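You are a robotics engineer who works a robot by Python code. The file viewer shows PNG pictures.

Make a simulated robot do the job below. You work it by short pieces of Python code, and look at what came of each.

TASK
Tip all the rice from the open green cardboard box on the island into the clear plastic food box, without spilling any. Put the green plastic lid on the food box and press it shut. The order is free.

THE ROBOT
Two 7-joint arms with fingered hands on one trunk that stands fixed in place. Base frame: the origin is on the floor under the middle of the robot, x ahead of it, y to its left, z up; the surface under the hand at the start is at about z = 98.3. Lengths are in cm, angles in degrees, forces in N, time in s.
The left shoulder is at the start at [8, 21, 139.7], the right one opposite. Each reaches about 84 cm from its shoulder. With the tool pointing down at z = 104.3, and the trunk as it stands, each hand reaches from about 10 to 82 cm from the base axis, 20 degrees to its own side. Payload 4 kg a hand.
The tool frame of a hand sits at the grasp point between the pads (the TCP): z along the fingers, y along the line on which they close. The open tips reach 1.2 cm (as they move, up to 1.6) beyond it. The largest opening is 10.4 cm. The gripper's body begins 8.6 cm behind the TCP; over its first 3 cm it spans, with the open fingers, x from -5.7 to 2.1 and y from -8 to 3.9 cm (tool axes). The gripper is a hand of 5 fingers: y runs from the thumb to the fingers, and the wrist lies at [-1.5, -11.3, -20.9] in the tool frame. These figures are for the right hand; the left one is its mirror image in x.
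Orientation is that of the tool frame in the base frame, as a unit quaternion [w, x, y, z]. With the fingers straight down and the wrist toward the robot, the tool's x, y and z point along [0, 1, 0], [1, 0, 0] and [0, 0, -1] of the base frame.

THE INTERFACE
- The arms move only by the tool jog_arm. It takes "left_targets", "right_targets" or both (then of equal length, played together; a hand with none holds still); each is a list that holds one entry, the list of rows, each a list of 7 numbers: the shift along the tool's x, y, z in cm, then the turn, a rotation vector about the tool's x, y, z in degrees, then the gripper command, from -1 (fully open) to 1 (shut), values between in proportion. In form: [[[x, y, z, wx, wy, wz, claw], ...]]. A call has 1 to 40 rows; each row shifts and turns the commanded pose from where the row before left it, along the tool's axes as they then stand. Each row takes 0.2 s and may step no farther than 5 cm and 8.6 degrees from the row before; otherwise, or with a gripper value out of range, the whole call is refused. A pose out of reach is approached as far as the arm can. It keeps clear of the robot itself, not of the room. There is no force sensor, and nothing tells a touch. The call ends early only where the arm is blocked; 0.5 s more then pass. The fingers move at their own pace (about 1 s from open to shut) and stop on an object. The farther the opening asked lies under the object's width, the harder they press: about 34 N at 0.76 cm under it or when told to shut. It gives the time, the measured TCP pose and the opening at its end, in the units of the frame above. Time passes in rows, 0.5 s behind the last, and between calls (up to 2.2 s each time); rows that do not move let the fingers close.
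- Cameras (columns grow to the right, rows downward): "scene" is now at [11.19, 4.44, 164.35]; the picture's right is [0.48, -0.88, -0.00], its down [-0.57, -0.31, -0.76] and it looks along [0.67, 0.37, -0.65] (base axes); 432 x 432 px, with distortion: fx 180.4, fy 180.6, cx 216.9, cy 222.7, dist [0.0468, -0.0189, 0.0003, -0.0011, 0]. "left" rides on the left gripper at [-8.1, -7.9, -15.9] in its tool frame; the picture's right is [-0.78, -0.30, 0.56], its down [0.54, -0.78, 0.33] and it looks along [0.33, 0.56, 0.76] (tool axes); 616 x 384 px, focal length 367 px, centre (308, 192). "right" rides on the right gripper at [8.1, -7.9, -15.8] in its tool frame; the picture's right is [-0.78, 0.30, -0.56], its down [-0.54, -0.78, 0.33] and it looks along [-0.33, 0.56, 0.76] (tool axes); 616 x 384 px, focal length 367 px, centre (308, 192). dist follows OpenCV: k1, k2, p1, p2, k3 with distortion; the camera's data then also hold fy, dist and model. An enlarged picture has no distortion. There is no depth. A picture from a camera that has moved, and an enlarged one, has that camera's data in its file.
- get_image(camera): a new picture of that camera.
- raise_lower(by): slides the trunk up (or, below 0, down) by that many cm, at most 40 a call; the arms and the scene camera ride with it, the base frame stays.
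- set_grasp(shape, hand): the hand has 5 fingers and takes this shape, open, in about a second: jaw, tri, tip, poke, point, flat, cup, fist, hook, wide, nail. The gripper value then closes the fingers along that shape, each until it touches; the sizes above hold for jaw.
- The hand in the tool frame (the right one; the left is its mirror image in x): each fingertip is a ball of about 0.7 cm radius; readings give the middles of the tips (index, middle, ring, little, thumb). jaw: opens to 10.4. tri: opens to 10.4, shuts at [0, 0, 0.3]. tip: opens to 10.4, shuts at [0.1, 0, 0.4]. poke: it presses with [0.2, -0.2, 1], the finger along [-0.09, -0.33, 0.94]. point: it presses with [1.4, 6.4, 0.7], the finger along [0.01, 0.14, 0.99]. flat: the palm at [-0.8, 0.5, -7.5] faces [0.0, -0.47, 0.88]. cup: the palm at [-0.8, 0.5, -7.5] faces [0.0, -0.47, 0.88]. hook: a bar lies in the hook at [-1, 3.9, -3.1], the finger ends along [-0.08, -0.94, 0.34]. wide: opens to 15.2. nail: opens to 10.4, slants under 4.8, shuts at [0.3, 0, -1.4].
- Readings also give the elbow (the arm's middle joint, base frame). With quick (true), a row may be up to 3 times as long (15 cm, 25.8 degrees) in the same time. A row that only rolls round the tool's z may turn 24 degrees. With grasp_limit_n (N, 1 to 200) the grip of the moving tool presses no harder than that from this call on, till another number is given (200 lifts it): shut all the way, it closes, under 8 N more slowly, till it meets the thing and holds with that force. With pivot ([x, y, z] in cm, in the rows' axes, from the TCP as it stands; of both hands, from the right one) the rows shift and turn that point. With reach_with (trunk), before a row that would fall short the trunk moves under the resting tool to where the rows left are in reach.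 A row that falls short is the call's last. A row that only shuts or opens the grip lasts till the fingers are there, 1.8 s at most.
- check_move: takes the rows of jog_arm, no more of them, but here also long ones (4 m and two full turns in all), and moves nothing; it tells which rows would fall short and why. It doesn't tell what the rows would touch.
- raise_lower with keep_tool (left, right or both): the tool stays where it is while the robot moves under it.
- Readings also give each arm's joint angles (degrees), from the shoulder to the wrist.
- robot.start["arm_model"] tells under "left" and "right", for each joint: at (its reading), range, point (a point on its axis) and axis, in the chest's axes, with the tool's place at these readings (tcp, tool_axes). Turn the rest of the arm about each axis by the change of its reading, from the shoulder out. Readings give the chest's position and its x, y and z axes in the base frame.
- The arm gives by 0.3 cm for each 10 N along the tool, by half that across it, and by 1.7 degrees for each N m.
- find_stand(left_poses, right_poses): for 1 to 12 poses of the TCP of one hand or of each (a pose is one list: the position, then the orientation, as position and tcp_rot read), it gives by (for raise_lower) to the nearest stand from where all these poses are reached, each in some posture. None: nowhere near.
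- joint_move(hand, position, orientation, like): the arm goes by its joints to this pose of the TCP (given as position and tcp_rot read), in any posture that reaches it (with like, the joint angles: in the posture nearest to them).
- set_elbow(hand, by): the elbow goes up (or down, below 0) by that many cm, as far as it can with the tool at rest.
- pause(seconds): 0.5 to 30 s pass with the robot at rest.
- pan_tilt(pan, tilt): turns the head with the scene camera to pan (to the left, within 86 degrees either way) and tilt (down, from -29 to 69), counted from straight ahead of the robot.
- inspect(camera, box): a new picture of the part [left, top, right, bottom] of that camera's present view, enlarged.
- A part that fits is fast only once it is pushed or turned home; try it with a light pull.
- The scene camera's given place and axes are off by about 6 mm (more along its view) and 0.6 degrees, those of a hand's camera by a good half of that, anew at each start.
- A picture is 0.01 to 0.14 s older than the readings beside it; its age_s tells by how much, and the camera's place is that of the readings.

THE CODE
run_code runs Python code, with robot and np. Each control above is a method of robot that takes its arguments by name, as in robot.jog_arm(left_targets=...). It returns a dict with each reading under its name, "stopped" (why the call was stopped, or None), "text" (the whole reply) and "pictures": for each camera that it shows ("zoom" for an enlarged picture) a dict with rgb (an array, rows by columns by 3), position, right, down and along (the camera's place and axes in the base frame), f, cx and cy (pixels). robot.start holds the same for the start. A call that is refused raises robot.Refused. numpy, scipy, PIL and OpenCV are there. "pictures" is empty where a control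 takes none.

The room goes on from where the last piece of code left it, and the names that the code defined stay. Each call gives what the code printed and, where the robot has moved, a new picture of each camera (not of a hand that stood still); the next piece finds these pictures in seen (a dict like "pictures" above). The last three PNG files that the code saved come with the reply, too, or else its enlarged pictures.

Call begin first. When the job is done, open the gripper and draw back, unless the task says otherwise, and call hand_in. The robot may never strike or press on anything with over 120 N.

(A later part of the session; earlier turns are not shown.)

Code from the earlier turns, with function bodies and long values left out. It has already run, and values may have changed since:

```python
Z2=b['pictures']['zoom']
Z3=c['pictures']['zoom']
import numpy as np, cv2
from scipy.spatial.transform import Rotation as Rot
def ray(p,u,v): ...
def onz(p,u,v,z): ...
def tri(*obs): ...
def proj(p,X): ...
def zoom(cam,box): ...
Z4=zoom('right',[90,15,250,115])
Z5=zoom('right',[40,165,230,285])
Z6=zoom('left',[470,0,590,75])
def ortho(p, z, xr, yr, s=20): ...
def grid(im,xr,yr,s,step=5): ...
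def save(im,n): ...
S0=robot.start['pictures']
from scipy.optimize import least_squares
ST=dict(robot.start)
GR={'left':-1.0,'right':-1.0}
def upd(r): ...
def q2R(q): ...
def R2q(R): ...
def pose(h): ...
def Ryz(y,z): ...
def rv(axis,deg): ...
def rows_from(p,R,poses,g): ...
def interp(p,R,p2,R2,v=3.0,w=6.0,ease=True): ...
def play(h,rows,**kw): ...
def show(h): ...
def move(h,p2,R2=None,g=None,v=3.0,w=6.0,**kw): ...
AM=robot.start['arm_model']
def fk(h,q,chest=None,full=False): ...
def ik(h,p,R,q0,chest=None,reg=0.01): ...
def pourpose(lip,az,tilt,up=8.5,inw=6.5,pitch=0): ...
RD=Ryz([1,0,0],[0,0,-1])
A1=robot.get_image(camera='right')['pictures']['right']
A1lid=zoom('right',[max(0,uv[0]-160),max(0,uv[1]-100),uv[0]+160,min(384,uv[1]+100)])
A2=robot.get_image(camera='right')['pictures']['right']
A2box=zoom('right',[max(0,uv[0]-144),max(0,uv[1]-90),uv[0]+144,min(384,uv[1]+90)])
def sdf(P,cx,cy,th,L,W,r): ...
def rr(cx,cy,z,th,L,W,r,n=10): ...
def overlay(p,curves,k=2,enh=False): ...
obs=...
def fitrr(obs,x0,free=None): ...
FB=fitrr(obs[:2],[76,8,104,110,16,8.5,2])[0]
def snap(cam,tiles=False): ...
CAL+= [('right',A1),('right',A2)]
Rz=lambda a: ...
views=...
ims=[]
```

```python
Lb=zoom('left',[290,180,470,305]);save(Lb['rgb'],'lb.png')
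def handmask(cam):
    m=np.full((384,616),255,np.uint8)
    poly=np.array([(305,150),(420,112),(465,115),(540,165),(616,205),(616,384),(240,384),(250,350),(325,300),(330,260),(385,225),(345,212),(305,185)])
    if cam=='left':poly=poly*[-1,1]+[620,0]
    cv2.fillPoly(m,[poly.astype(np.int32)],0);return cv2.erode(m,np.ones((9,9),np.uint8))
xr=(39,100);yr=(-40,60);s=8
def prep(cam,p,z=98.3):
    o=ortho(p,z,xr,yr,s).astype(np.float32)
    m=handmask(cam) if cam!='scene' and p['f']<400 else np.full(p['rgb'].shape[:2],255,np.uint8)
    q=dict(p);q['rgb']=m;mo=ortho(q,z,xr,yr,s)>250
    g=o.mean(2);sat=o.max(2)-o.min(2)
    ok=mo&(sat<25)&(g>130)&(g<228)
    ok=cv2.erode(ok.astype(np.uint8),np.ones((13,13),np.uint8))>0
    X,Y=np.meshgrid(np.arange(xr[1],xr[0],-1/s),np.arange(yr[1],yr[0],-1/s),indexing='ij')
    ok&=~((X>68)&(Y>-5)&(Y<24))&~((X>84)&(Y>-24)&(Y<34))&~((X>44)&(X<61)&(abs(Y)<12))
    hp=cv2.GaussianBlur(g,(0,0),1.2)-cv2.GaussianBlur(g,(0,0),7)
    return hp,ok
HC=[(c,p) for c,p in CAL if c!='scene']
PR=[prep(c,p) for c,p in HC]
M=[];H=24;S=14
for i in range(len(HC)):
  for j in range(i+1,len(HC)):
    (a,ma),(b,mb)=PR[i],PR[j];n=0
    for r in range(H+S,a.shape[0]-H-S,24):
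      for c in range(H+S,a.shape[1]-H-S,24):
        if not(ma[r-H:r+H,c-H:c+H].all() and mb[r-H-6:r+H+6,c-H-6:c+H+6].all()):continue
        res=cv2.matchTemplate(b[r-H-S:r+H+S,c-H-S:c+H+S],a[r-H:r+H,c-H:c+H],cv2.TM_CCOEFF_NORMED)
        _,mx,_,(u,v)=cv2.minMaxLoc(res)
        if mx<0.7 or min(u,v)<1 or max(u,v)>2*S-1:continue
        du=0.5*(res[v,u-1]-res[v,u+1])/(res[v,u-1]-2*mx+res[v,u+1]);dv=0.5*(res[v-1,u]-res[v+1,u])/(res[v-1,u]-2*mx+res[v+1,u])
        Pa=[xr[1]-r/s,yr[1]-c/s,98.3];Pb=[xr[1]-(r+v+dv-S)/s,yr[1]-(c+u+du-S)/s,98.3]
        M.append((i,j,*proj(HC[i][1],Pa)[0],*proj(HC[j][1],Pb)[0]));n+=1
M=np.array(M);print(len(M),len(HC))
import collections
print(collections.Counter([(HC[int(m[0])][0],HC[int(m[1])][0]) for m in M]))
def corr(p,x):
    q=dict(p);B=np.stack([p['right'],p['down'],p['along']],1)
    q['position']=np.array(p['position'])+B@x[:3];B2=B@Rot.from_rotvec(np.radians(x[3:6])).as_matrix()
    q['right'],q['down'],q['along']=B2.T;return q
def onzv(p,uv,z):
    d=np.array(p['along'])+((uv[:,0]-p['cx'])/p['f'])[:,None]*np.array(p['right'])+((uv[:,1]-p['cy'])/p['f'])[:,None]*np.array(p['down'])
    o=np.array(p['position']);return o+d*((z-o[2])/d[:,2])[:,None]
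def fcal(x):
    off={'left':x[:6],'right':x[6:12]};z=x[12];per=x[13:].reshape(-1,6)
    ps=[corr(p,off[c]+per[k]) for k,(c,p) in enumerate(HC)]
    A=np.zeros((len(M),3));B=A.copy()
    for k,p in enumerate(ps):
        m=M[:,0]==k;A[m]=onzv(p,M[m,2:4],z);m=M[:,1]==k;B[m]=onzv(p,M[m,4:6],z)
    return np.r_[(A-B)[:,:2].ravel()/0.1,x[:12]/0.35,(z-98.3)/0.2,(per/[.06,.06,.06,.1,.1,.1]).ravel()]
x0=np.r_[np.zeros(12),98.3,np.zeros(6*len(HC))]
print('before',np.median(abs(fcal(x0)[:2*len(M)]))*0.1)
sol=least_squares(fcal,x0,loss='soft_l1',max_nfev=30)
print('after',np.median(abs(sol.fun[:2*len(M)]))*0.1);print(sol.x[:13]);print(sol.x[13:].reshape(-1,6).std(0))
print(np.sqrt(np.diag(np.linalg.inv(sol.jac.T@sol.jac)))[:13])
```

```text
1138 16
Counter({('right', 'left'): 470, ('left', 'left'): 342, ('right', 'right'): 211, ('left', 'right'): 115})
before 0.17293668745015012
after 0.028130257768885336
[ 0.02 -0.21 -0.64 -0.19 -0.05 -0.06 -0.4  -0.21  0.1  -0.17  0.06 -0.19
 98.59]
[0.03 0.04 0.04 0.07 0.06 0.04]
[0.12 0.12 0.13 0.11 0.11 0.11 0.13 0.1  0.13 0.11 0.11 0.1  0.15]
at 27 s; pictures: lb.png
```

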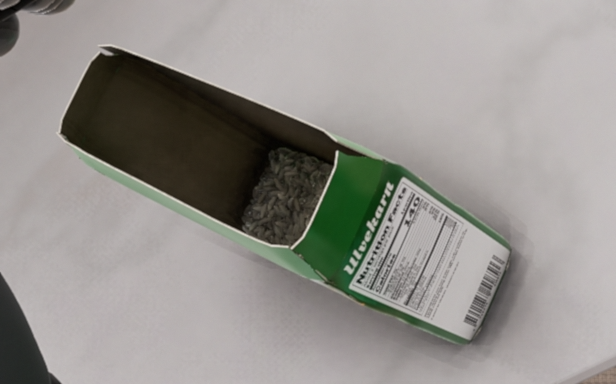

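```python
OFF={'left':sol.x[:6].copy(),'right':sol.x[6:12].copy(),'scene':np.zeros(6)}
C=lambda cam,p:corr(p,OFF[cam])
def greenmask(p):
    im=p['rgb'].astype(float);return (im[...,1]-0.5*(im[...,0]+im[...,2]))/(im.mean(2)+20)
def lidcontour(cam,p,ctr):
    g=cv2.resize(greenmask(p).astype(np.float32),None,fx=3,fy=3,interpolation=cv2.INTER_LINEAR)
    m=(g>0.16).astype(np.uint8)
    cs,_=cv2.findContours(m,cv2.RETR_EXTERNAL,cv2.CHAIN_APPROX_NONE)
    uv=proj(p,ctr)[0]*3
    cs=[c for c in cs if cv2.contourArea(c)>5000]
    if not cs:return None
    c=max(cs,key=lambda c:cv2.pointPolygonTest(c,(float(uv[0]),float(uv[1])),True))[:,0]
    c=(c+0.5)/3-0.5;ok=(c[:,0]>2)&(c[:,0]<p['rgb'].shape[1]-3)&(c[:,1]>2)&(c[:,1]<p['rgb'].shape[0]-3)
    return c[ok][::12]
LO=[]
for k,(c,p) in enumerate(HC):
    uv=proj(p,[52.5,0,99])[0]
    if 20<uv[0]<600 and 20<uv[1]<370:
        q=C(c,p);ct=lidcontour(c,q,[52.5,0,99]);LO.append((q,ct));print(k,c,len(ct))
def silres(p,ct,x):
    cx,cy,th,L,W,r,z0,z1,e=x
    ds=[]
    for z,ins in [(z0,0)]+[(z1-e+e*np.sin(a),e-e*np.cos(a)) for a in np.linspace(0,np.pi/2,5)]+[((z0+z1-e)/2,0)]:
        ds.append(sdf(onzv(p,ct,z),cx,cy,th,L,W,r)+ins)
    return np.min(ds,0)
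s2=least_squares(lambda x:np.concatenate([silres(p,ct,x) for p,ct in LO]),[52.5,0,90,17,9.7,2.7,98.5,100,0.5],loss='soft_l1',f_scale=0.05)
print('lid',s2.x,np.median(abs(s2.fun)));LID=s2.x.copy()
obsC=[(C('right',obs[0][0]),obs[0][1]),(C('right',obs[1][0]),obs[1][1]),(C('left',obs[2][0]),obs[2][1])]
FB,e=fitrr(obsC,[76,8,104,110,16,8.5,2]);print('food',FB,e)
pts={'farL':((108,158),(60,133)),'farR':((146,80),(97,46)),'nearL':((335,288),(291,248)),'nearR':((376,201),(337,152)),
'foldL':((358,311),(328,283)),'foldR':((424,203),(389,161)),'botL':((468,333),(470,342)),'botR':((505,245),(511,247)),
'labelTL':((381,314),(350,288)),'labelTR':((428,212),(404,178))}
for k,(a,b) in pts.items():
    print(k,*tri((C('left',Z3),*a),(C('left',Lb),*b)), onz(C('left',Lb),*b,98.4) if 'bot' in k else '')
save(overlay(obsC[0][0],[rr(*FB)],enh=True),'f1.png')
lidc=lambda x:[rr(x[0],x[1],x[6],*x[2:6]),rr(x[0],x[1],x[7]-x[8],*x[2:6])]
save(overlay(C('right',A1lid),lidc(LID)),'f2.png')
```

```text
1 right 81
2 right 106
4 right 79
5 right 79
8 right 98
11 left 101
12 left 113
13 left 85
14 left 60
lid [ 52.08  -0.11  90.82  17.26   9.94   3.1   99.2  102.52   3.16] 0.052405667198710315
food [ 77.11   8.85 103.97 113.98  16.31   9.51   2.78] 0.12481050610125857
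farL [ 49.13  49.17 115.88] [0.02, 0.02] 
farR [ 50.74  46.3  116.67] [0.08, 0.08] 
nearL [ 41.43  43.19 116.08] [0.03, 0.03] 
nearR [ 43.29  40.73 116.06] [0.03, 0.03] 
foldL [ 41.07  43.63 112.91] [0.04, 0.04] 
foldR [ 42.97  39.78 114.33] [0.1, 0.1] 
botL [40.63 43.2  99.92] [0.01, 0.01] [40.98 43.5  98.4 ]
botR [43.22 40.02 99.75] [0.0, 0.0] [43.6 40.2 98.4]
labelTL [ 40.73  43.1  112.54] [0.02, 0.02] 
labelTR [ 43.17  40.14 112.01] [0.03, 0.03]
at 27 s; pictures: f1.png, f2.png
```

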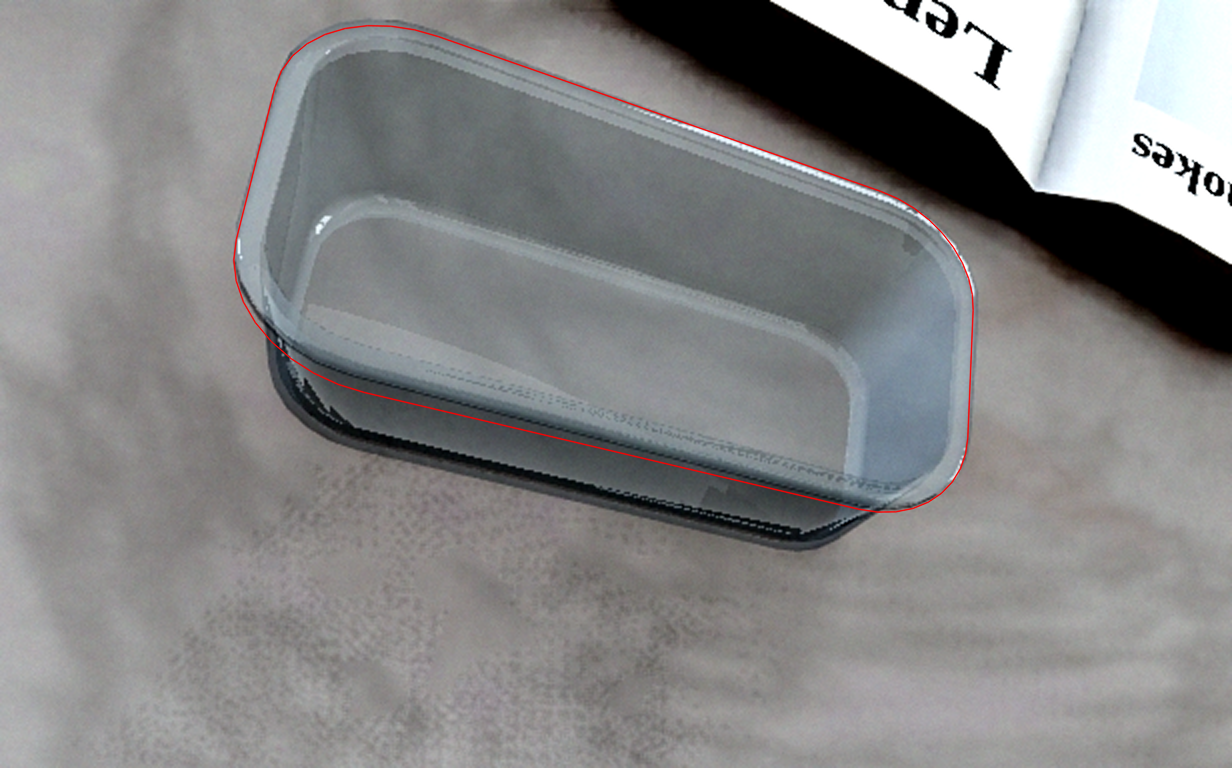

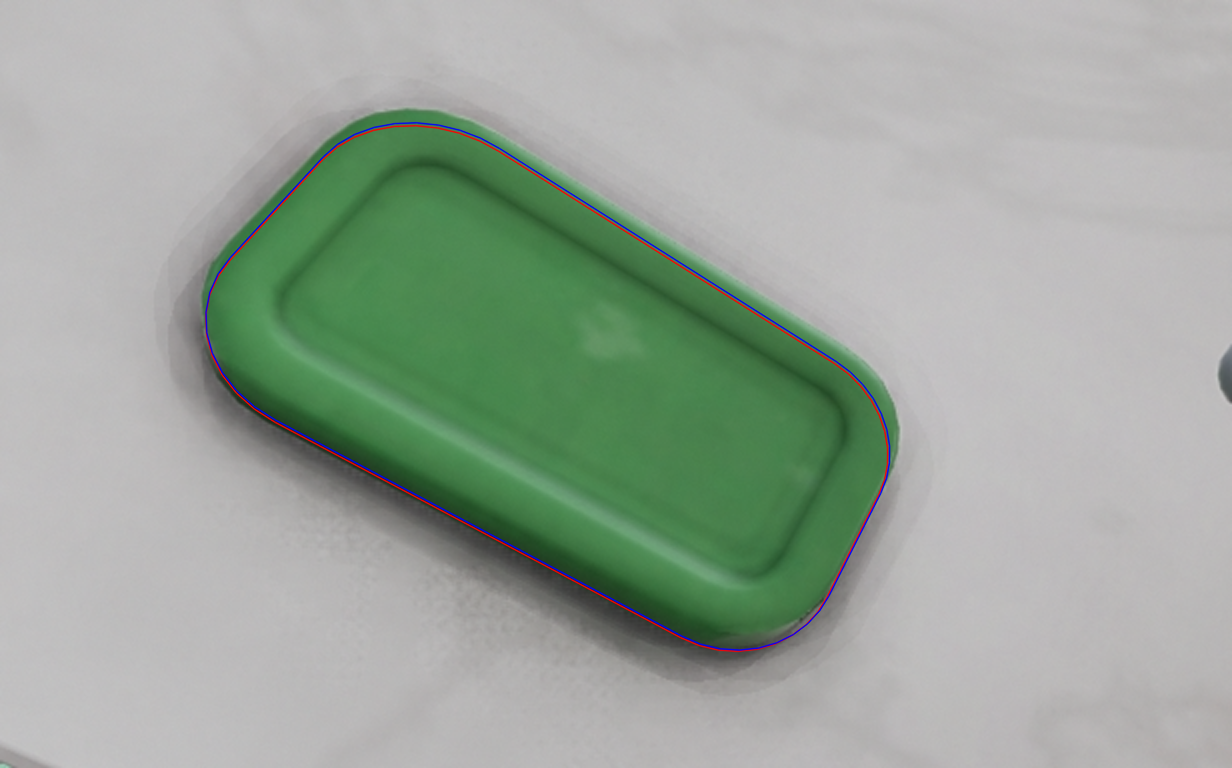

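```python
def dirv(az): return np.array([np.cos(np.radians(az)),np.sin(np.radians(az)),0])
def simpath(h,poses,q0,chest=None):
    q=np.array(q0,float);out=[];errs=[]
    for p,R in poses:
        q,e=ik(h,np.array(p),R,q,chest);out.append(q);errs.append(e)
    return np.array(out),np.array(errs)
azb=38
pitch=8
Rg=rv(np.cross([0,0,1],dirv(azb)),pitch)@Ryz(np.cross([0,0,1],dirv(azb)),dirv(azb))
pg=np.array([42.2,41.7,107.3])+dirv(azb)*4.8
p0,R0=pose('left')
pre=pg-dirv(azb)*11
path0=interp(p0,R0,pre+[0,0,18],Rg,8,15,False)+interp(pre+[0,0,18],Rg,pre,Rg,8,15,False)+[(pg,Rg),(pg+[0,0,8],Rg)]
for cz in (139.6,128):
  ch=[0.3,0.1,cz]
  Q,E=simpath('left',path0,ST['left_joint angles'],ch)
  print(cz,'grasp',Q[-2],E.max(),fk('left',Q[-2],ch,True)[2][3])
  for ctr,az in [((55,20),-90),((55,20),-66),((58,20),-50),((64,14),-66),((64,14),-90),((50,22),-90)]:
    lip=np.r_[ctr,106.5]-dirv(az)*2
    ps=[pourpose(lip,az,t,up=8.5,inw=5.7,pitch=pitch) for t in range(45,151,15)]
    path=interp(pg+[0,0,8],Rg,ps[0][0]+[0,0,8],ps[0][1],8,15,False)+ps
    Q2,E2=simpath('left',path,Q[-1],ch)
    print(ctr,az,'err',E2[-8:].round(1),E2[:-8].max().round(1),'\n   q90',Q2[-5].round(),'q150',Q2[-1].round())
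```

```text
139.6 grasp [104.   -15.76 -82.74  84.05  76.69  55.23   0.12] 1.1505919272467287 [  8.12  12.35 110.82]
(55, 20) -90 err [ 1.3  1.3  2.8  5.3  8.4 11.1  0.   0. ] 2.4 
   q90 [-104.  -63.   92.  105.   41.  -62.   27.] q150 [-57.  37.  45.  83. -89. -69. -15.]
(55, 20) -66 err [ 6.2 10.3 13.2  8.7 11.   0.1  0.7  1. ] 10.2 
   q90 [-104.  -12.   99.  118.  161.   81. -153.] q150 [ -14.   48.  -26.   55.  124.  112. -169.]
(58, 20) -50 err [4.8 9.5 0.1 0.  0.  0.  0.  0. ] 8.3 
   q90 [ -26.   34.   32.   99.  137.   94. -165.] q150 [ -24.   67.   10.   20.  101.  109. -156.]
(64, 14) -66 err [0.  4.5 0.1 0.  0.  0.  0.  1. ] 1.7 
   q90 [  23.  112. -136.   82.   77.  -51.   90.] q150 [ -26.   79. -144.    5.   74.  -97.   32.]
(64, 14) -90 err [0.  0.  0.1 0.1 0.  0.  0.  0. ] 1.3 
   q90 [  24.  113. -144.   75.   89.  -27.   58.] q150 [ -14.   95. -144.   50.   64.  -86.   48.]
(50, 22) -90 err [0.  0.  0.  1.2 4.6 7.5 0.  0. ] 2.6 
   q90 [-104.  -63.   94.  108.   41.  -70.   27.] q150 [-65.  28.  48.  95. -84. -73. -18.]
128 grasp [  73.71   32.36  -94.49  102.51  -52.62 -102.76  168.2 ] 2.616182859290216 [ 10.63  37.07 102.78]
(55, 20) -90 err [ 0.   0.   3.5  8.9 13.8 17.7 19.4 13.2] 0.0 
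   q90 [  59.  121. -123.   83.  -42.   30.  169.] q150 [  24.   83.  -68.   87. -161.  112.  169.]
(55, 20) -66 err [0. 0. 0. 0. 0. 0. 0. 0.] 0.1 
   q90 [ 57. 115. -99. 105.  74. -71.  76.] q150 [  -3.  110. -132.   64.   73. -112.   50.]
(58, 20) -50 err [0.  0.  0.  0.  0.  0.  0.  1.6] 0.0 
   q90 [  48.   96.  -85.   99.   60. -101.   84.] q150 [ -12.  102. -144.   34.   82. -112.   41.]
(64, 14) -66 err [0.  0.  0.  0.  0.  0.  0.  0.1] 0.0 
   q90 [ 37. 101. -92.  83.  64. -83.  69.] q150 [ -24.   90. -120.    9.   49. -104.   23.]
(64, 14) -90 err [ 0.   0.   3.   7.9 11.9 12.9 13.  12. ] 0.0 
   q90 [  29.  121. -144.   61.  -26.   34.  169.] q150 [ -23.   94.  -81.    5. -161.   88.  169.]
(50, 22) -90 err [ 0.   0.   3.4  8.8 13.7 18.  10.8 13.7] 0.0 
   q90 [  75.  121. -114.   95.  -49.   29.  169.] q150 [  37.   78.  -66.  106. -161.  112.  169.]
at 27 s; pictures: none, as the robot has not moved
```

```python
def rod(a,t):
    K=np.array([[0,-a[2],a[1]],[a[2],0,-a[0]],[-a[1],a[0],0]]);return np.eye(3)+np.sin(t)*K+(1-np.cos(t))*K@K
AX={h:np.array(AM[h]['axis'])/np.linalg.norm(AM[h]['axis'],axis=1)[:,None] for h in AM}
def fkJ(h,q,cz):
    m=AM[h];R=np.eye(3);t=np.array([0.3,0.1,cz]);P=[];A=[]
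    for i in range(7):
        a=AX[h][i];p=np.array(m['point'][i]);P.append(R@p+t);A.append(R@a)
        Ri=rod(a,np.radians(q[i]-m['at'][i]));t=t+R@(p-Ri@p);R=R@Ri
    p=R@np.array(m['tcp'])+t;RR=R@np.array(m['tool_axes']).T
    P=np.array(P);A=np.array(A);J=np.vstack([np.cross(A,p-P).T,A.T*20])
    return p,RR,J,P
def ik2(h,p,R,q0,cz,it=40,null=0.15):
    rg=np.array(AM[h]['range']);q=np.array(q0,float);mid=rg.mean(1);hw=(rg[:,1]-rg[:,0])/2
    for k in range(it):
        pp,RR,J,P=fkJ(h,q,cz);e=np.r_[p-pp,Rot.from_matrix(R@RR.T).as_rotvec()*20]
        if k>=it-25 and np.linalg.norm(e)<0.03:break
        Ji=J.T@np.linalg.inv(J@J.T+1.0*np.eye(6));dq=Ji@e
        if k<it-25:dq+=(np.eye(7)-Ji@J)@(-null*((q-mid)/hw)**7)
        dq=np.degrees(dq);dq*=min(1,15/max(1e-9,abs(dq).max()));q=np.clip(q+dq,rg[:,0]+1,rg[:,1]-1)
    return q,np.linalg.norm(e),P
def margin(h,q):
    rg=np.array(AM[h]['range']);return np.minimum(q-rg[:,0],rg[:,1]-q).min(-1)
def sim2(h,poses,q0,cz):
    q=q0;Q=[];E=[];EL=[]
    for p,R in poses:
        q,e,P=ik2(h,np.array(p),R,q,cz,it=30);Q.append(q);E.append(e);EL.append(P[3])
    return np.array(Q),np.array(E),np.array(EL)
rng=np.random.default_rng(0)
def allik(h,p,R,cz,n=25):
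    rg=np.array(AM[h]['range']);S=[]
    for i in range(n):
        q,e,P=ik2(h,np.array(p),R,rng.uniform(rg[:,0],rg[:,1])*0.8,cz,it=70)
        if e<0.1 and not any(abs(q-s[0]).max()<25 for s in S):S.append((q,P[3]))
    return S
for cz in (139.6,130):
  print('cz',cz,'grasp')
  for q,el in allik('left',pg,Rg,cz):print('  ',q.round(),el.round(),margin('left',q).round())
  for ctr,az in [((72.8,11),-92),((62,18),-90)]:
    lip=np.r_[ctr,106.5]-dirv(az)*2.5
    ps=[pourpose(lip,az,t,up=8.5,inw=5.7,pitch=pitch) for t in range(15,151,15)]
    print(' pour',ctr)
    for q,el in allik('left',*ps[5],cz,15):
        Qa,Ea,La=sim2('left',ps[5:],q,cz);Qb,Eb,Lb_=sim2('left',ps[5::-1],q,cz)
        print('  ',Qb[-1].round(),q.round(),Qa[-2].round(),el.round(),np.r_[Eb[::-1],Ea[1:]].round(1))
```

```text
cz 139.6 grasp
   [-52.   1.  57.  84.  94.  70.  -1.] [  7.  20. 110.] 45.0
   [-56.  48. 119.  84.  12.  31.  35.] [ 19.   1. 120.] 28.0
   [  71.   36. -110.   84.  -43. -104. -166.] [ 12.  39. 116.] 6.0
   [-66.  33. 108.  84.  50.  40.  10.] [ 13.   5. 115.] 39.0
   [ 22.   1. -18.  84.  95.  71.  -1.] [  6.  21. 110.] 44.0
   [ -40.   66.  136.   84.  133.  -39. -107.] [ 29.   2. 129.] 11.0
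   [104. -10. -89.  84.  84.  62.  -1.] [  7.  16. 110.] 3.0
   [-47.  59. 128.  84. -26.  33.  60.] [ 25.   1. 125.] 19.0
 pour (72.8, 11)
   [ 38.  51. 119.   3. 126.  56. 154.] [-22.  87. 101.  44.  97.  44. 147.] [-30.  72.  45.  24.  81.  62. 171.] [ 35.   8. 138.] [28.4 16.2  2.4  0.   0.   0.   0.   1.5  6.  12.6]
   [ 35.  71.  47.   3.  33. -55. -47.] [ -4.  62.  12.  44. -14. -67.  -8.] [-19.  69. -11.  25. -48. -73.  11.] [ 33.  19. 124.] [30.1 15.3  2.5  0.   0.   0.   0.   0.   0.   6.9]
   [ 40.  58.  91.   3. -23. -54. -34.] [-20.  74.  67.  44. -54. -56. -26.] [-29.  71.  39.  25. -94. -63.   8.] [ 34.   9. 131.] [29.7 15.6  2.5  0.   0.   0.   0.   0.   0.   6.7]
   [ 21.  77.   1.   3.  89. -64. -59.] [ 15.  67. -44.  44.  26. -65.  12.] [-10.  75. -65.  25.   0. -77.  21.] [ 34.  29. 127.] [28.  16.1  2.4  0.   0.   0.   0.   0.   0.   7.4]
 pour (62, 18)
   [  29.   62.  -29.    3.  -72.   77. -171.] [  46.   95. -110.   79. -115.   47. -134.] [  12.   98. -122.   73. -131.   85. -127.] [ 27.  44. 143.] [19.5 13.5  7.6  1.   0.   0.   0.   0.   0.   0. ]
   [ 34.  56. 122.   3. 135.  73. 136.] [-30.  69.  78.  79. 135.  67. 129.] [-53.  60.  68.  73.  85.  52. 161.] [ 31.   5. 128.] [4.6 0.  0.  0.  0.  0.  0.  0.  0.  0.8]
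   [ 31.  58. -37.   3. 117. -75. -47.] [ 48.  67. -76.  79.  41. -69.  27.] [ 19.  79. -94.  73.  21. -97.  37.] [ 25.  43. 128.] [4.6 0.  0.  0.  0.  0.  0.  0.  0.  0. ]
   [ 32.  58.  -5.   3.  84. -74. -47.] [ 31.  47. -35.  79.  16. -81.   4.] [ 12.  55. -57.  73. -17. -97.  12.] [ 25.  33. 118.] [4.4 0.  0.  0.  0.  0.  0.  0.  0.  0. ]
   [ 34.  57.  67.   3.  10. -73. -45.] [-17.  49.  42.  79. -22. -80. -31.] [-31.  44.  22.  73. -65. -75. -14.] [ 28.  14. 119.] [5. 0. 0. 0. 0. 0. 0. 0. 0. 0.]
   [ 31.  58. -51.   3. 130. -76. -46.] [  48.   88. -102.   79.   60.  -53.   42.] [  16.   91. -112.   73.   39.  -90.   48.] [ 27.  45. 139.] [4.7 0.  0.  0.  0.  0.  0.  0.  0.  0. ]
cz 130 grasp
   [ 43.   4. -42. 100. 103.  76. -20.] [  8.  22. 100.] 39.0
   [-67.  36. 100. 100.  68.  39. -16.] [ 13.   4. 106.] 40.0
   [ 76.  17. -86. 100. 114.  89. -16.] [  8.  30. 101.] 26.0
   [ -43.   80.  131.  100.  125.  -32. -107.] [ 29.  -0. 126.] 16.0
   [-68.  16.  84. 100. -91. -59. 158.] [  9.  13. 101.] 14.0
   [ 17.   3. -14. 100. -79. -74. 160.] [  8.  21. 100.] 12.0
   [-59.  56. 112. 100.  27.  24.  10.] [ 20.  -1. 114.] 35.0
   [-104.  -17.   94.  100.  114.   89.  -15.] [  8.  30. 101.] 3.0
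   [ 17.   3. -14. 100. 101.  74. -20.] [  8.  21. 100.] 41.0
 pour (72.8, 11)
   [ 28.  75.  42.   3.  36. -60. -37.] [ -2.  71.   4.  45.  -9. -78.  -7.] [-17.  76. -20.  29. -37. -81.   3.] [ 36.  20. 118.] [15.   2.8  0.   0.   0.   0.   0.   0.   0.   0. ]
   [  15.   78.  -33.    3.  -68.   74. -171.] [  22.   99. -103.   45.  -96.   55. -156.] [  -9.   98. -120.   29. -122.   77. -155.] [ 35.  34. 135.] [20.9 14.   7.   2.   0.   0.   0.   0.   0.   0. ]
   [ 23.  77.  14.   3.  68. -64. -41.] [ 10.  73. -26.  45.  16. -78.   4.] [-10.  81. -50.  29.  -9. -84.  10.] [ 36.  27. 120.] [15.4  2.6  0.   0.   0.   0.   0.   0.   0.   0. ]
   [ 32.  70.  76.   3.  -2. -59. -31.] [-15.  76.  41.  45. -39. -73. -20.] [-26.  76.  17.  29. -70. -74.  -3.] [ 35.  12. 121.] [15.1  2.9  0.   0.   0.   0.   0.   0.   0.   0. ]
   [ 13.  73. -51.   3. 135. -76. -41.] [  18.  107. -125.   45.  106.  -47.   24.] [  -9.   98. -120.   29.   58.  -77.   25.] [ 34.  31. 140.] [17.7  2.8  0.   0.   0.   0.   0.   0.   0.   0. ]
   [ 31.  64. 111.   3. -40. -61. -25.] [-23.  94.  91.  45. -83. -56. -30.] [ -34.   82.   59.   29. -111.  -63.   -3.] [ 35.   8. 132.] [15.7  2.7  0.   0.   0.   0.   0.   0.   0.   0. ]
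 pour (62, 18)
   [ 34.  47.  -6.  37.  77. -80. -18.] [ 29.  59. -32.  80.  21. -93.   5.] [  14.   70.  -61.   76.   -4. -106.    9.] [ 29.  34. 113.] [0. 0. 0. 0. 0. 0. 0. 0. 0. 0.]
   [ 15.  72. 117.  37. -34. -92. -47.] [-31.  92.  86.  80. -66. -66. -56.] [-52.  72.  64.  76. -98. -57. -29.] [ 33.   4. 131.] [0. 0. 0. 0. 0. 0. 0. 0. 0. 0.]
   [ 13.  57.  70.  37.  15. -94. -32.] [-10.  58.  30.  80. -22. -93. -28.] [-24.  53.   9.  76. -58. -87. -22.] [ 32.  16. 113.] [0. 0. 0. 0. 0. 0. 0. 0. 0. 0.]
   [ 17.  76. 128.  37. 135.  89. 130.] [-31.  92.  87.  80. 113.  65. 123.] [-53.  73.  67.  76.  79.  55. 151.] [ 33.   4. 131.] [0. 0. 0. 0. 0. 0. 0. 0. 0. 0.]
   [ 44.  50. -37.  37. 101. -72. -18.] [ 44.  74. -63.  80.  45. -82.  22.] [  19.   90.  -89.   76.   29. -102.   30.] [ 27.  42. 121.] [0. 0. 0. 0. 0. 0. 0. 0. 0. 0.]
   [ 16.  75. 125.  37. 139.  90. 131.] [-18.  63.  44.  80. 148.  90. 145.] [-42.  60.  41.  76. 101.  71. 151.] [ 32.  12. 115.] [0. 0. 0. 0. 0. 0. 0. 0. 0. 0.]
at 27 s; pictures: none, as the robot has not moved
```

```python
move('left',[45,30,134],RD,v=4,w=8)
move('left',[58,14,132],Rz(24)@RD,v=4,w=8)
upd(robot.raise_lower(by=-10));show('left');show('right')
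upd(robot.set_grasp(shape='wide',hand='left'));print(ST['left_opening'],ST['left_fingertips'])
def grip(h,g,n=1,**kw):
    r=play(h,[[0,0,0,0,0,0,g]]*n,**kw);print(h,'g',g,'open',ST[h+'_opening'],ST[h+'_fingertips']);return r
for g in(-0.7,-0.5,-0.3,-0.1,0.2,0.5,-0.75): grip('left',g)
```

```text
err [ 0.13 -0.2   0.12] [ 0.24 -0.24  0.  ]
left t 28.6 p [ 45.13  29.8  134.12] y [ 1. -0.  0.] z [ 0.  0. -1.] open 10.38 q [75.2, 96.3, -58.6, 109.6, 84.8, -87.2, 35.5] elbow [14.03, 50.39, 142.06] chest [0.18, -0.01, 139.83]
err [-0.12  0.12 -0.05] [ 0.1  -0.06  0.08]
left t 30.7 p [ 57.88  14.12 131.95] y [0.91 0.41 0.  ] z [ 0.  0. -1.] open 10.38 q [28.2, 102.2, -75.7, 83.6, 63.7, -97.7, 74.7] elbow [33.12, 36.76, 145.23] chest [0.41, -0.05, 139.44]
left t 32.4 p [ 57.91  14.01 121.86] y [0.91 0.41 0.  ] z [ 0.  0. -1.] open 10.38 q [28.5, 102.4, -76.5, 84.0, 64.1, -96.9, 75.3] elbow [32.76, 36.91, 136.21] chest [0.3, -0.0, 129.87]
right t 32.4 p [ 44.92 -22.03 117.84] y [1. 0. 0.] z [-0.  0. -1.] open 10.38 q [60.3, 83.2, -62.8, 119.2, -113.6, 94.8, -129.9] elbow [21.14, -47.86, 125.31] chest [0.3, -0.0, 129.87]
14.98 [[-0.66, 8.03, -1.27], [1.04, 8.23, -1.21], [2.76, 7.83, -1.25], [4.43, 7.29, -3.32], [0.02, -8.26, -1.39]]
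left g -0.7 open 12.85 [[-0.56, 6.94, -0.36], [1.08, 7.04, -0.33], [2.82, 7.17, -0.83], [4.27, 6.9, -2.76], [0.01, -6.92, -0.36]]
left g -0.5 open 11.27 [[-0.56, 6.01, 0.08], [1.05, 6.13, 0.26], [2.73, 6.45, -0.14], [4.21, 6.27, -2.19], [0.04, -5.67, 0.15]]
left g -0.3 open 9.69 [[-0.53, 5.58, 0.43], [1.07, 5.62, 0.43], [2.65, 5.71, 0.02], [4.33, 5.44, -1.87], [-0.01, -5.74, 0.17]]
left g -0.1 open 8.64 [[-0.47, 4.68, 0.55], [1.12, 4.84, 0.39], [2.62, 4.87, -0.11], [4.29, 4.9, -1.5], [0.01, -4.91, 0.27]]
left g 0.2 open 5.49 [[-0.65, 3.69, 0.36], [1.06, 3.56, 0.32], [2.78, 3.81, -0.02], [4.35, 4.01, -1.19], [-0.03, -3.22, 0.28]]
left g 0.5 open 3.62 [[-0.55, 2.54, 0.38], [1.1, 2.57, 0.42], [2.7, 2.7, 0.01], [4.33, 2.93, -1.23], [0.0, -2.61, 0.32]]
left g -0.75 open 13.25 [[-0.65, 7.26, -0.54], [1.12, 7.36, -0.5], [2.66, 7.39, -0.77], [4.42, 7.05, -2.91], [-0.1, -7.4, -0.68]]
at 43 s; pictures: scene, right, left
```

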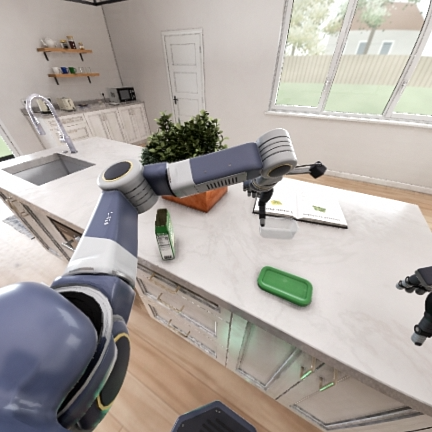

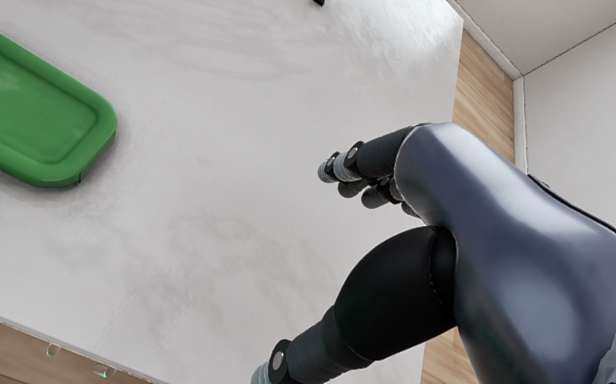

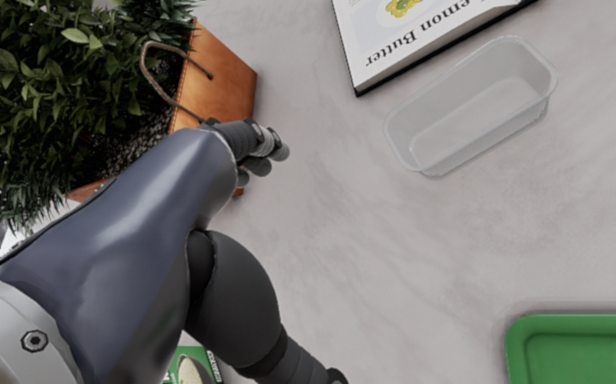

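```python
B1=C('left',zoom('left',[350,25,600,181]))
save(overlay(B1,[rr(*FB)],enh=True),'f1.png')
def check(h,poses,g=None):
    p,R=pose(h);r=robot.check_move(**{h+'_targets':[rows_from(p,R,poses,GR[h] if g is None else g)]});print(r['text'])
for tilt in (0,5,9):
    Rf=Rz(23.5)@rv([0,1,0],-tilt)@RD
    pf=np.array([77.2,8.85,102.6])+dirv(113.5)*1.0
    print(tilt);check('left',[(pf+[-3,0,9],Rf),(pf+[0,0,5],Rf),(pf,Rf)])
    print(ik2('left',pf,Rf,ST['left_joint angles'],129.8)[:2])
```

```text
0
every row is in reach
left fingertips at the last pose, as now bent (base frame): [[83.6, 12.2, 103.2], [83.0, 13.8, 103.1], [82.4, 15.3, 103.4], [81.3, 16.7, 105.5], [69.9, 6.8, 103.4]]
(array([-12.34,  83.65, -84.15,   3.23,  56.94, -56.82,  48.5 ]), np.float64(0.01602259216701556))
5
every row is in reach
left fingertips at the last pose, as now bent (base frame): [[83.5, 12.2, 103.8], [83.0, 13.8, 103.7], [82.3, 15.2, 104.0], [81.1, 16.6, 106.1], [69.9, 6.8, 102.7]]
(array([ -5.84,  82.2 , -87.82,  18.24,  49.78, -57.76,  60.26]), np.float64(0.005136298410812848))
9
every row is in reach
left fingertips at the last pose, as now bent (base frame): [[83.4, 12.1, 104.3], [82.9, 13.7, 104.2], [82.2, 15.2, 104.5], [80.8, 16.5, 106.6], [69.9, 6.8, 102.2]]
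(array([ -3.2 ,  81.36, -90.04,  25.08,  44.41, -57.84,  67.3 ]), np.float64(0.0015223518394383141))
at 43 s; pictures: scene, f1.png
```

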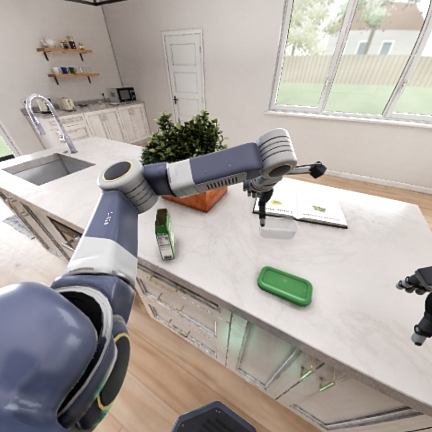

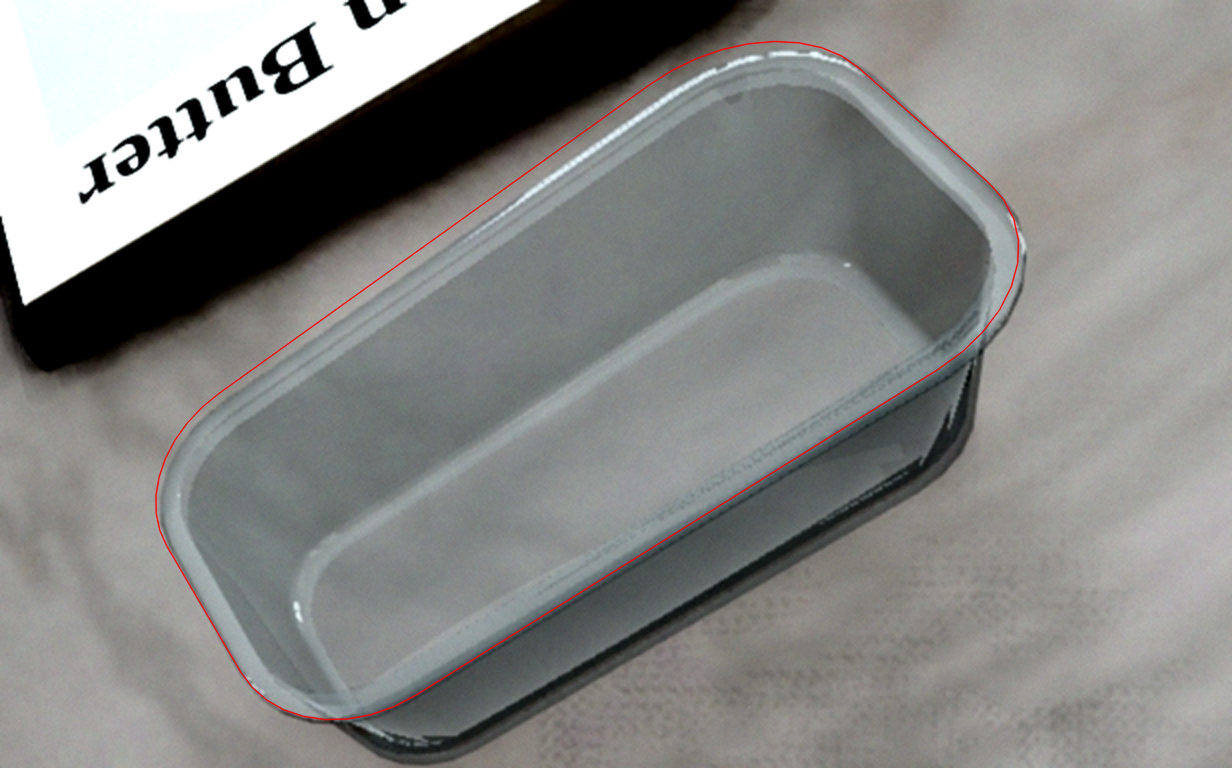

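```python
Rf=Rz(23.0)@rv([0,1,0],-4)@RD
pf=np.array([77.1,8.8,102.4])+dirv(113)*0.5
move('left',pf+[-1,0,8],Rf,v=3)
move('left',pf,Rf,v=1.5)
upd(robot.pan_tilt(pan=10,tilt=30))
s=robot.get_image(camera='scene')['pictures']['scene'];uv=proj(s,pf)[0]
z=zoom('scene',[uv[0]-45,uv[1]-55,uv[0]+45,uv[1]+35])
```

```text
err [-0.05  0.14  0.06] [-0.15  0.41  0.  ]
left t 45.4 p [ 75.85   9.4  110.46] y [0.92 0.39 0.06] z [ 0.06  0.02 -1.  ] open 13.26 q [-1.4, 90.1, -85.2, 28.0, 52.1, -68.4, 58.3] elbow [37.96, 22.18, 129.61] chest [0.39, -0.17, 129.65]
err [-0.11 -0.1  -0.1 ] [-0.31 -0.03 -0.07]
left t 48.2 p [ 76.79   9.16 102.3 ] y [0.92 0.39 0.07] z [ 0.06  0.02 -1.  ] open 13.26 q [-5.5, 82.1, -85.2, 19.2, 48.4, -58.5, 59.5] elbow [37.85, 19.83, 125.46] chest [0.41, -0.07, 129.77]
at 49 s; pictures: scene, left, 074_zoom.png
```

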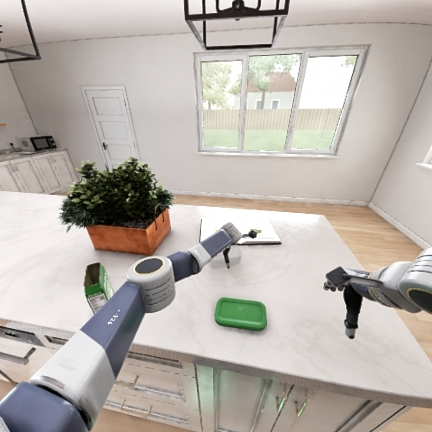

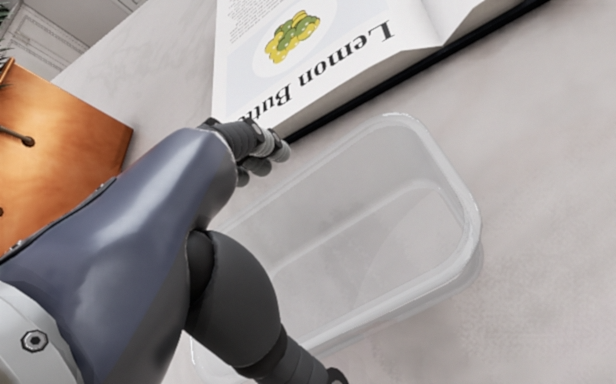

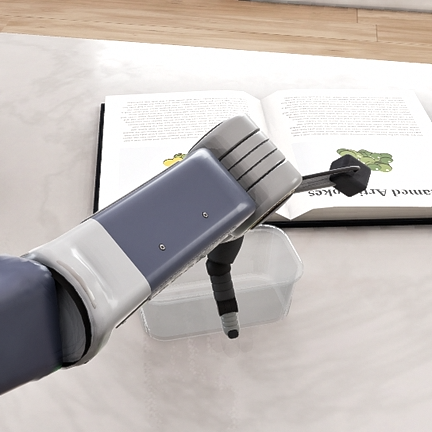

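```python
B2=C('left',robot.get_image(camera='left')['pictures']['left'])
grip('left',-0.45);grip('left',1.0,grasp_limit_n=10)
B3=C('left',robot.get_image(camera='left')['pictures']['left'])
pB3=pose('left')
p,R=pose('left');move('left',p+[-0.5,0,3],R,v=1)
B4=C('left',robot.get_image(camera='left')['pictures']['left'])
save(np.hstack([overlay(B2,[rr(*FB)],1,True),overlay(B3,[rr(*FB)],1,True)]),'f1.png')
print(ST['left_fingertips'])
```

```text
left g -0.45 open 10.85 [[-0.55, 6.13, 0.1], [1.07, 6.3, 0.25], [2.71, 6.26, -0.04], [4.13, 5.81, -1.94], [0.05, -6.25, -0.04]]
left g 1.0 open 10.13 [[-0.6, 6.02, 0.12], [1.09, 4.71, 0.42], [2.85, 4.92, -0.03], [4.37, 5.0, -1.51], [-0.03, -6.13, 0.04]]
err [0.15 0.19 0.01] [0. 0. 0.]
left t 53.5 p [ 76.46   9.33 105.31] y [0.92 0.39 0.07] z [ 0.06  0.02 -1.  ] open 8.56 q [-2.9, 85.3, -87.7, 24.6, 51.2, -62.3, 60.4] elbow [38.0, 21.4, 127.18] chest [0.43, -0.07, 129.8]
[[-0.57, 5.03, 0.56], [1.13, 4.07, 0.39], [2.79, 4.49, 0.08], [4.33, 4.59, -1.37], [-0.08, -5.53, 0.34]]
at 53 s; pictures: scene, left, f1.png
```

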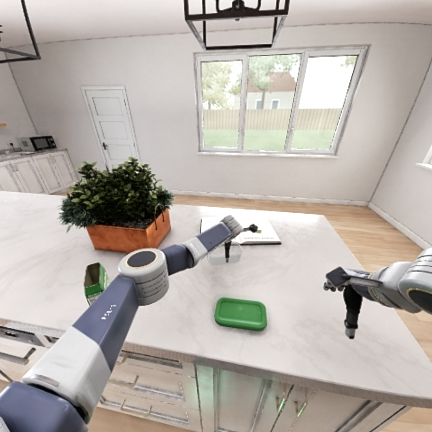

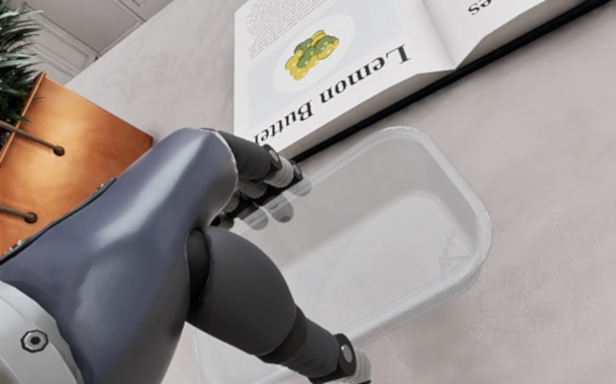

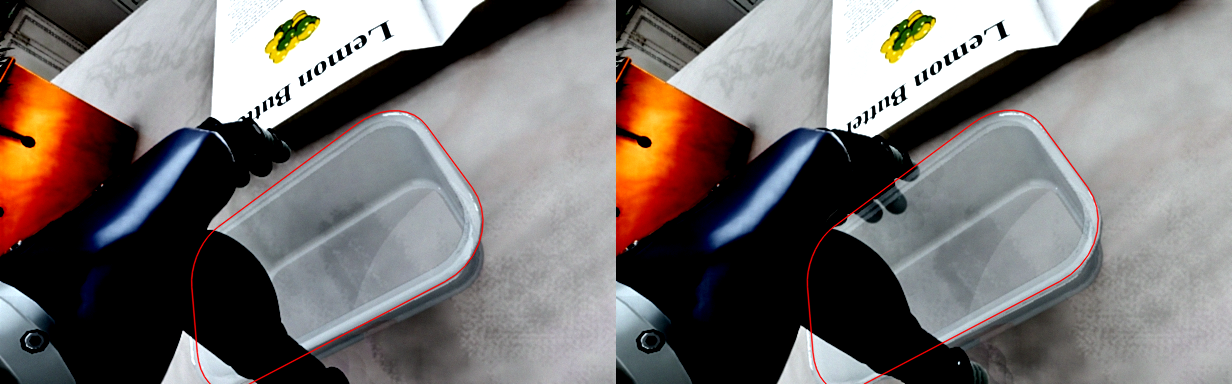

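```python
upd(robot.pause(seconds=1.0));print(ST['left_opening'],ST['left_fingertips']);show('left')
B5=C('left',robot.get_image(camera='left')['pictures']['left'])
def inhand(curve,frm,to):
    (p0,R0),(p1,R1)=frm,to;return (curve-p0)@R0@R1.T+p1
save(overlay(B5,[inhand(rr(*FB),pB3,pose('left'))],2,False),'f1.png')
s=robot.get_image(camera='scene')['pictures']['scene'];uv=proj(s,pose('left')[0])[0]
z=zoom('scene',[uv[0]-36,uv[1]-36,uv[0]+36,uv[1]+36]);save(z['rgb'],'f2.png')
```

```text
9.49 [[-0.62, 5.19, 0.49], [1.13, 4.07, 0.39], [2.79, 4.49, 0.08], [4.17, 4.63, -1.41], [-0.11, -5.64, 0.21]]
left t 54.5 p [ 76.46   9.32 105.31] y [0.92 0.39 0.07] z [ 0.06  0.02 -1.  ] open 9.49 q [-3.0, 85.3, -87.6, 24.5, 51.2, -62.3, 60.3] elbow [37.95, 21.48, 127.14] chest [0.43, -0.08, 129.8]
at 54 s; pictures: scene, left, f1.png, f2.png
```

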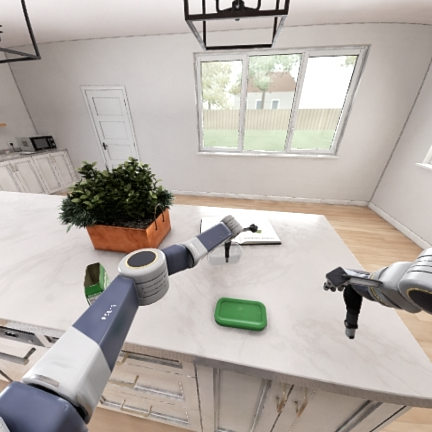

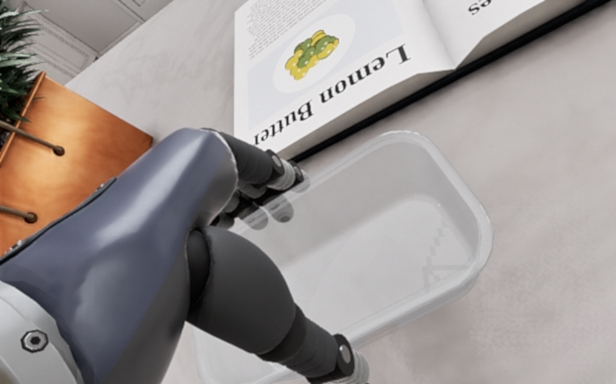

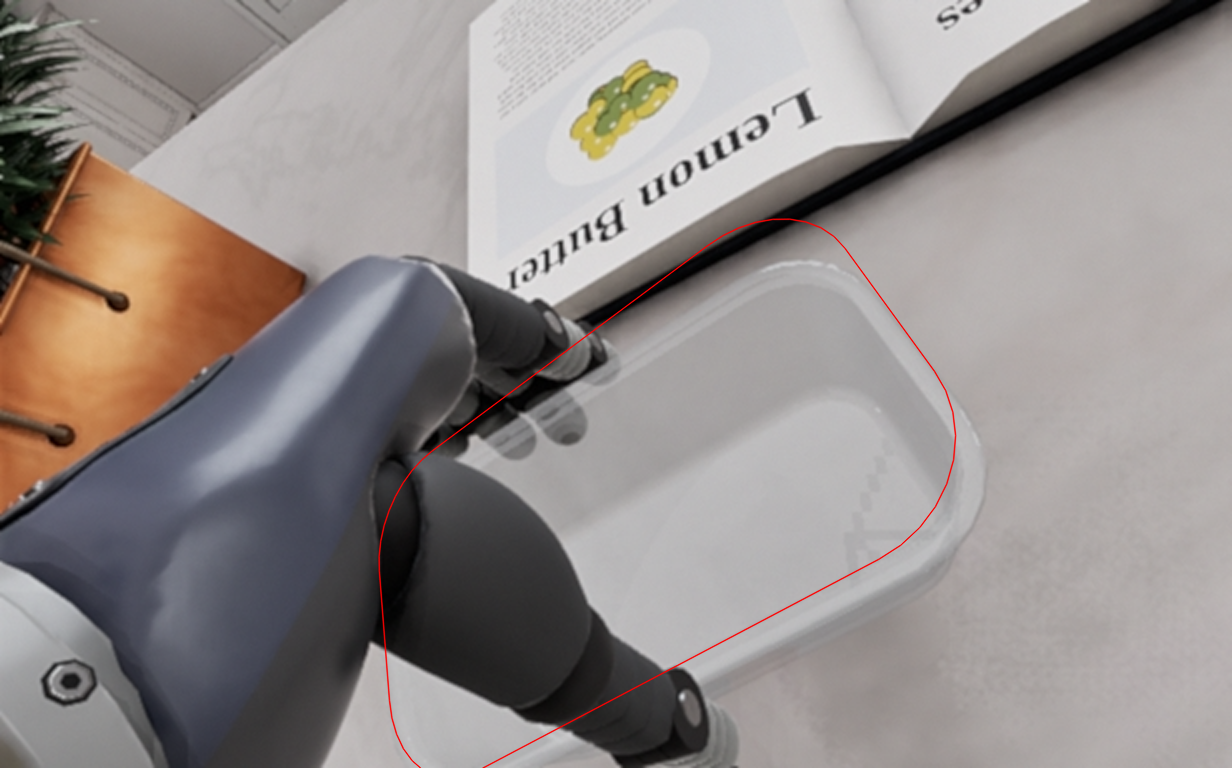

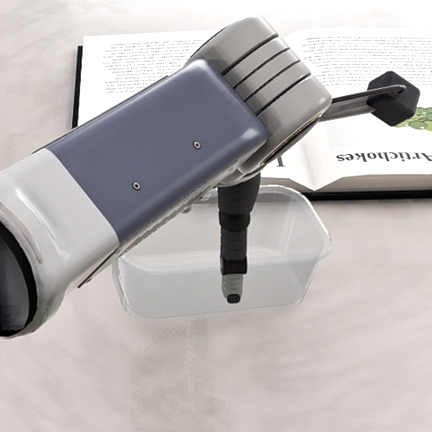

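```python
Rf2=rv([0,1,0],-4)@RD
p,R=pose('left')
tgt=np.array([62.3,21.5,105.3])
mid=(p+tgt)/2
move('left',mid,Rz(11)@Rf2,v=1.5,w=3)
if ST['left_elbow'][2]>123:
    move('left',tgt,Rf2,v=1.5,w=3)
print(ST['left_fingertips'])
```

```text
err [-0.16 -0.17 -0.1 ] [ 0.11 -0.23  0.38]
left t 57.3 p [ 69.22  15.24 105.21] y [0.98 0.2  0.07] z [ 0.07  0.02 -1.  ] open 9.24 q [24.3, 84.1, -90.0, 64.5, 49.2, -63.8, 61.0] elbow [34.57, 35.07, 126.61] chest [0.39, -0.15, 129.69]
err [0.1  0.08 0.15] [ 0.08 -0.13  0.  ]
left t 59.4 p [ 62.4   21.58 105.45] y [ 1.   -0.    0.07] z [ 0.07  0.   -1.  ] open 9.4 q [45.7, 83.4, -91.4, 85.0, 53.8, -57.7, 48.7] elbow [27.31, 43.98, 126.66] chest [0.33, 0.02, 129.77]
[[-0.67, 5.15, 0.51], [1.04, 4.0, 0.51], [2.64, 4.38, 0.08], [4.35, 4.44, -1.36], [0.03, -5.82, 0.22]]
at 59 s; pictures: scene, left
```

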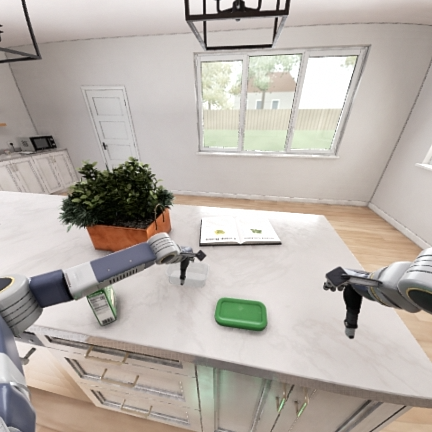

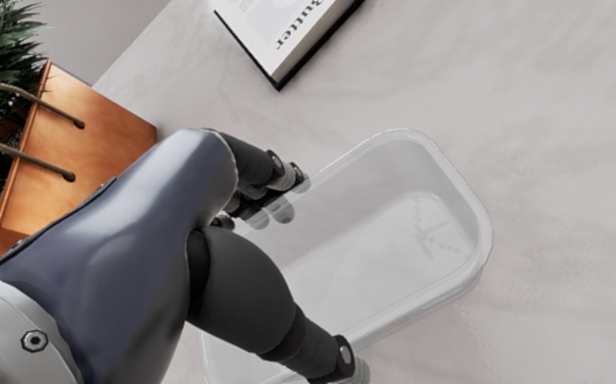

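```python
move('left',[62.4,21.5,102.6],Rf2,v=0.7)
print(ST['left_fingertips'])
B6=C('left',robot.get_image(camera='left')['pictures']['left'])
grip('left',-0.35);grip('left',-0.55);grip('left',-0.75)
B7=C('left',robot.get_image(camera='left')['pictures']['left'])
move('left',[62.4,21.5,110],Rf2,v=2)
B8=C('left',robot.get_image(camera='left')['pictures']['left'])
move('left',[54,26,122],RD,v=3)
save(np.hstack([B6['rgb'],B7['rgb']]),'f1.png')
```

```text
err [0.08 0.06 0.49] [-0.16  0.11  0.08]
left t 61.3 p [ 62.48  21.56 103.09] y [1.   0.   0.07] z [ 0.07 -0.   -1.  ] open 9.4 q [45.4, 81.5, -93.4, 83.9, 51.9, -55.5, 49.7] elbow [27.72, 43.43, 125.23] chest [0.24, -0.05, 129.6]
[[-0.57, 5.2, 0.47], [1.13, 3.91, 0.56], [2.67, 4.3, 0.13], [4.35, 4.44, -1.36], [0.06, -5.92, 0.22]]
left g -0.35 open 9.71 [[-0.6, 5.42, 0.39], [1.02, 4.26, 0.56], [2.63, 4.7, 0.1], [4.3, 4.71, -1.38], [0.27, -6.34, 0.0]]
left g -0.55 open 11.81 [[-0.61, 6.6, -0.18], [1.06, 6.56, 0.05], [2.86, 6.61, -0.34], [4.31, 6.26, -2.31], [0.01, -6.65, -0.27]]
left g -0.75 open 13.3 [[-0.64, 7.34, -0.6], [1.1, 7.27, -0.65], [2.75, 7.4, -0.84], [4.28, 6.99, -3.03], [0.01, -7.38, -0.72]]
err [-0.1  -0.1   0.08] [-0.08  0.03  0.08]
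left t 66.0 p [ 62.3   21.4  110.08] y [1.   0.   0.07] z [ 0.07 -0.   -1.  ] open 13.3 q [45.5, 89.2, -87.2, 85.7, 60.3, -62.1, 46.8] elbow [27.72, 43.65, 128.61] chest [0.41, -0.07, 129.35]
err [ 0.17  0.12 -0.08] [ 0.24  0.24 -0.4 ]
left t 68.1 p [ 54.17  26.12 121.92] y [ 1.   -0.01 -0.  ] z [-0.  0. -1.] open 13.3 q [58.6, 98.1, -70.1, 95.2, 77.4, -79.6, 37.6] elbow [21.95, 47.07, 133.56] chest [0.34, -0.14, 130.18]
at 68 s; pictures: scene, left, f1.png
```

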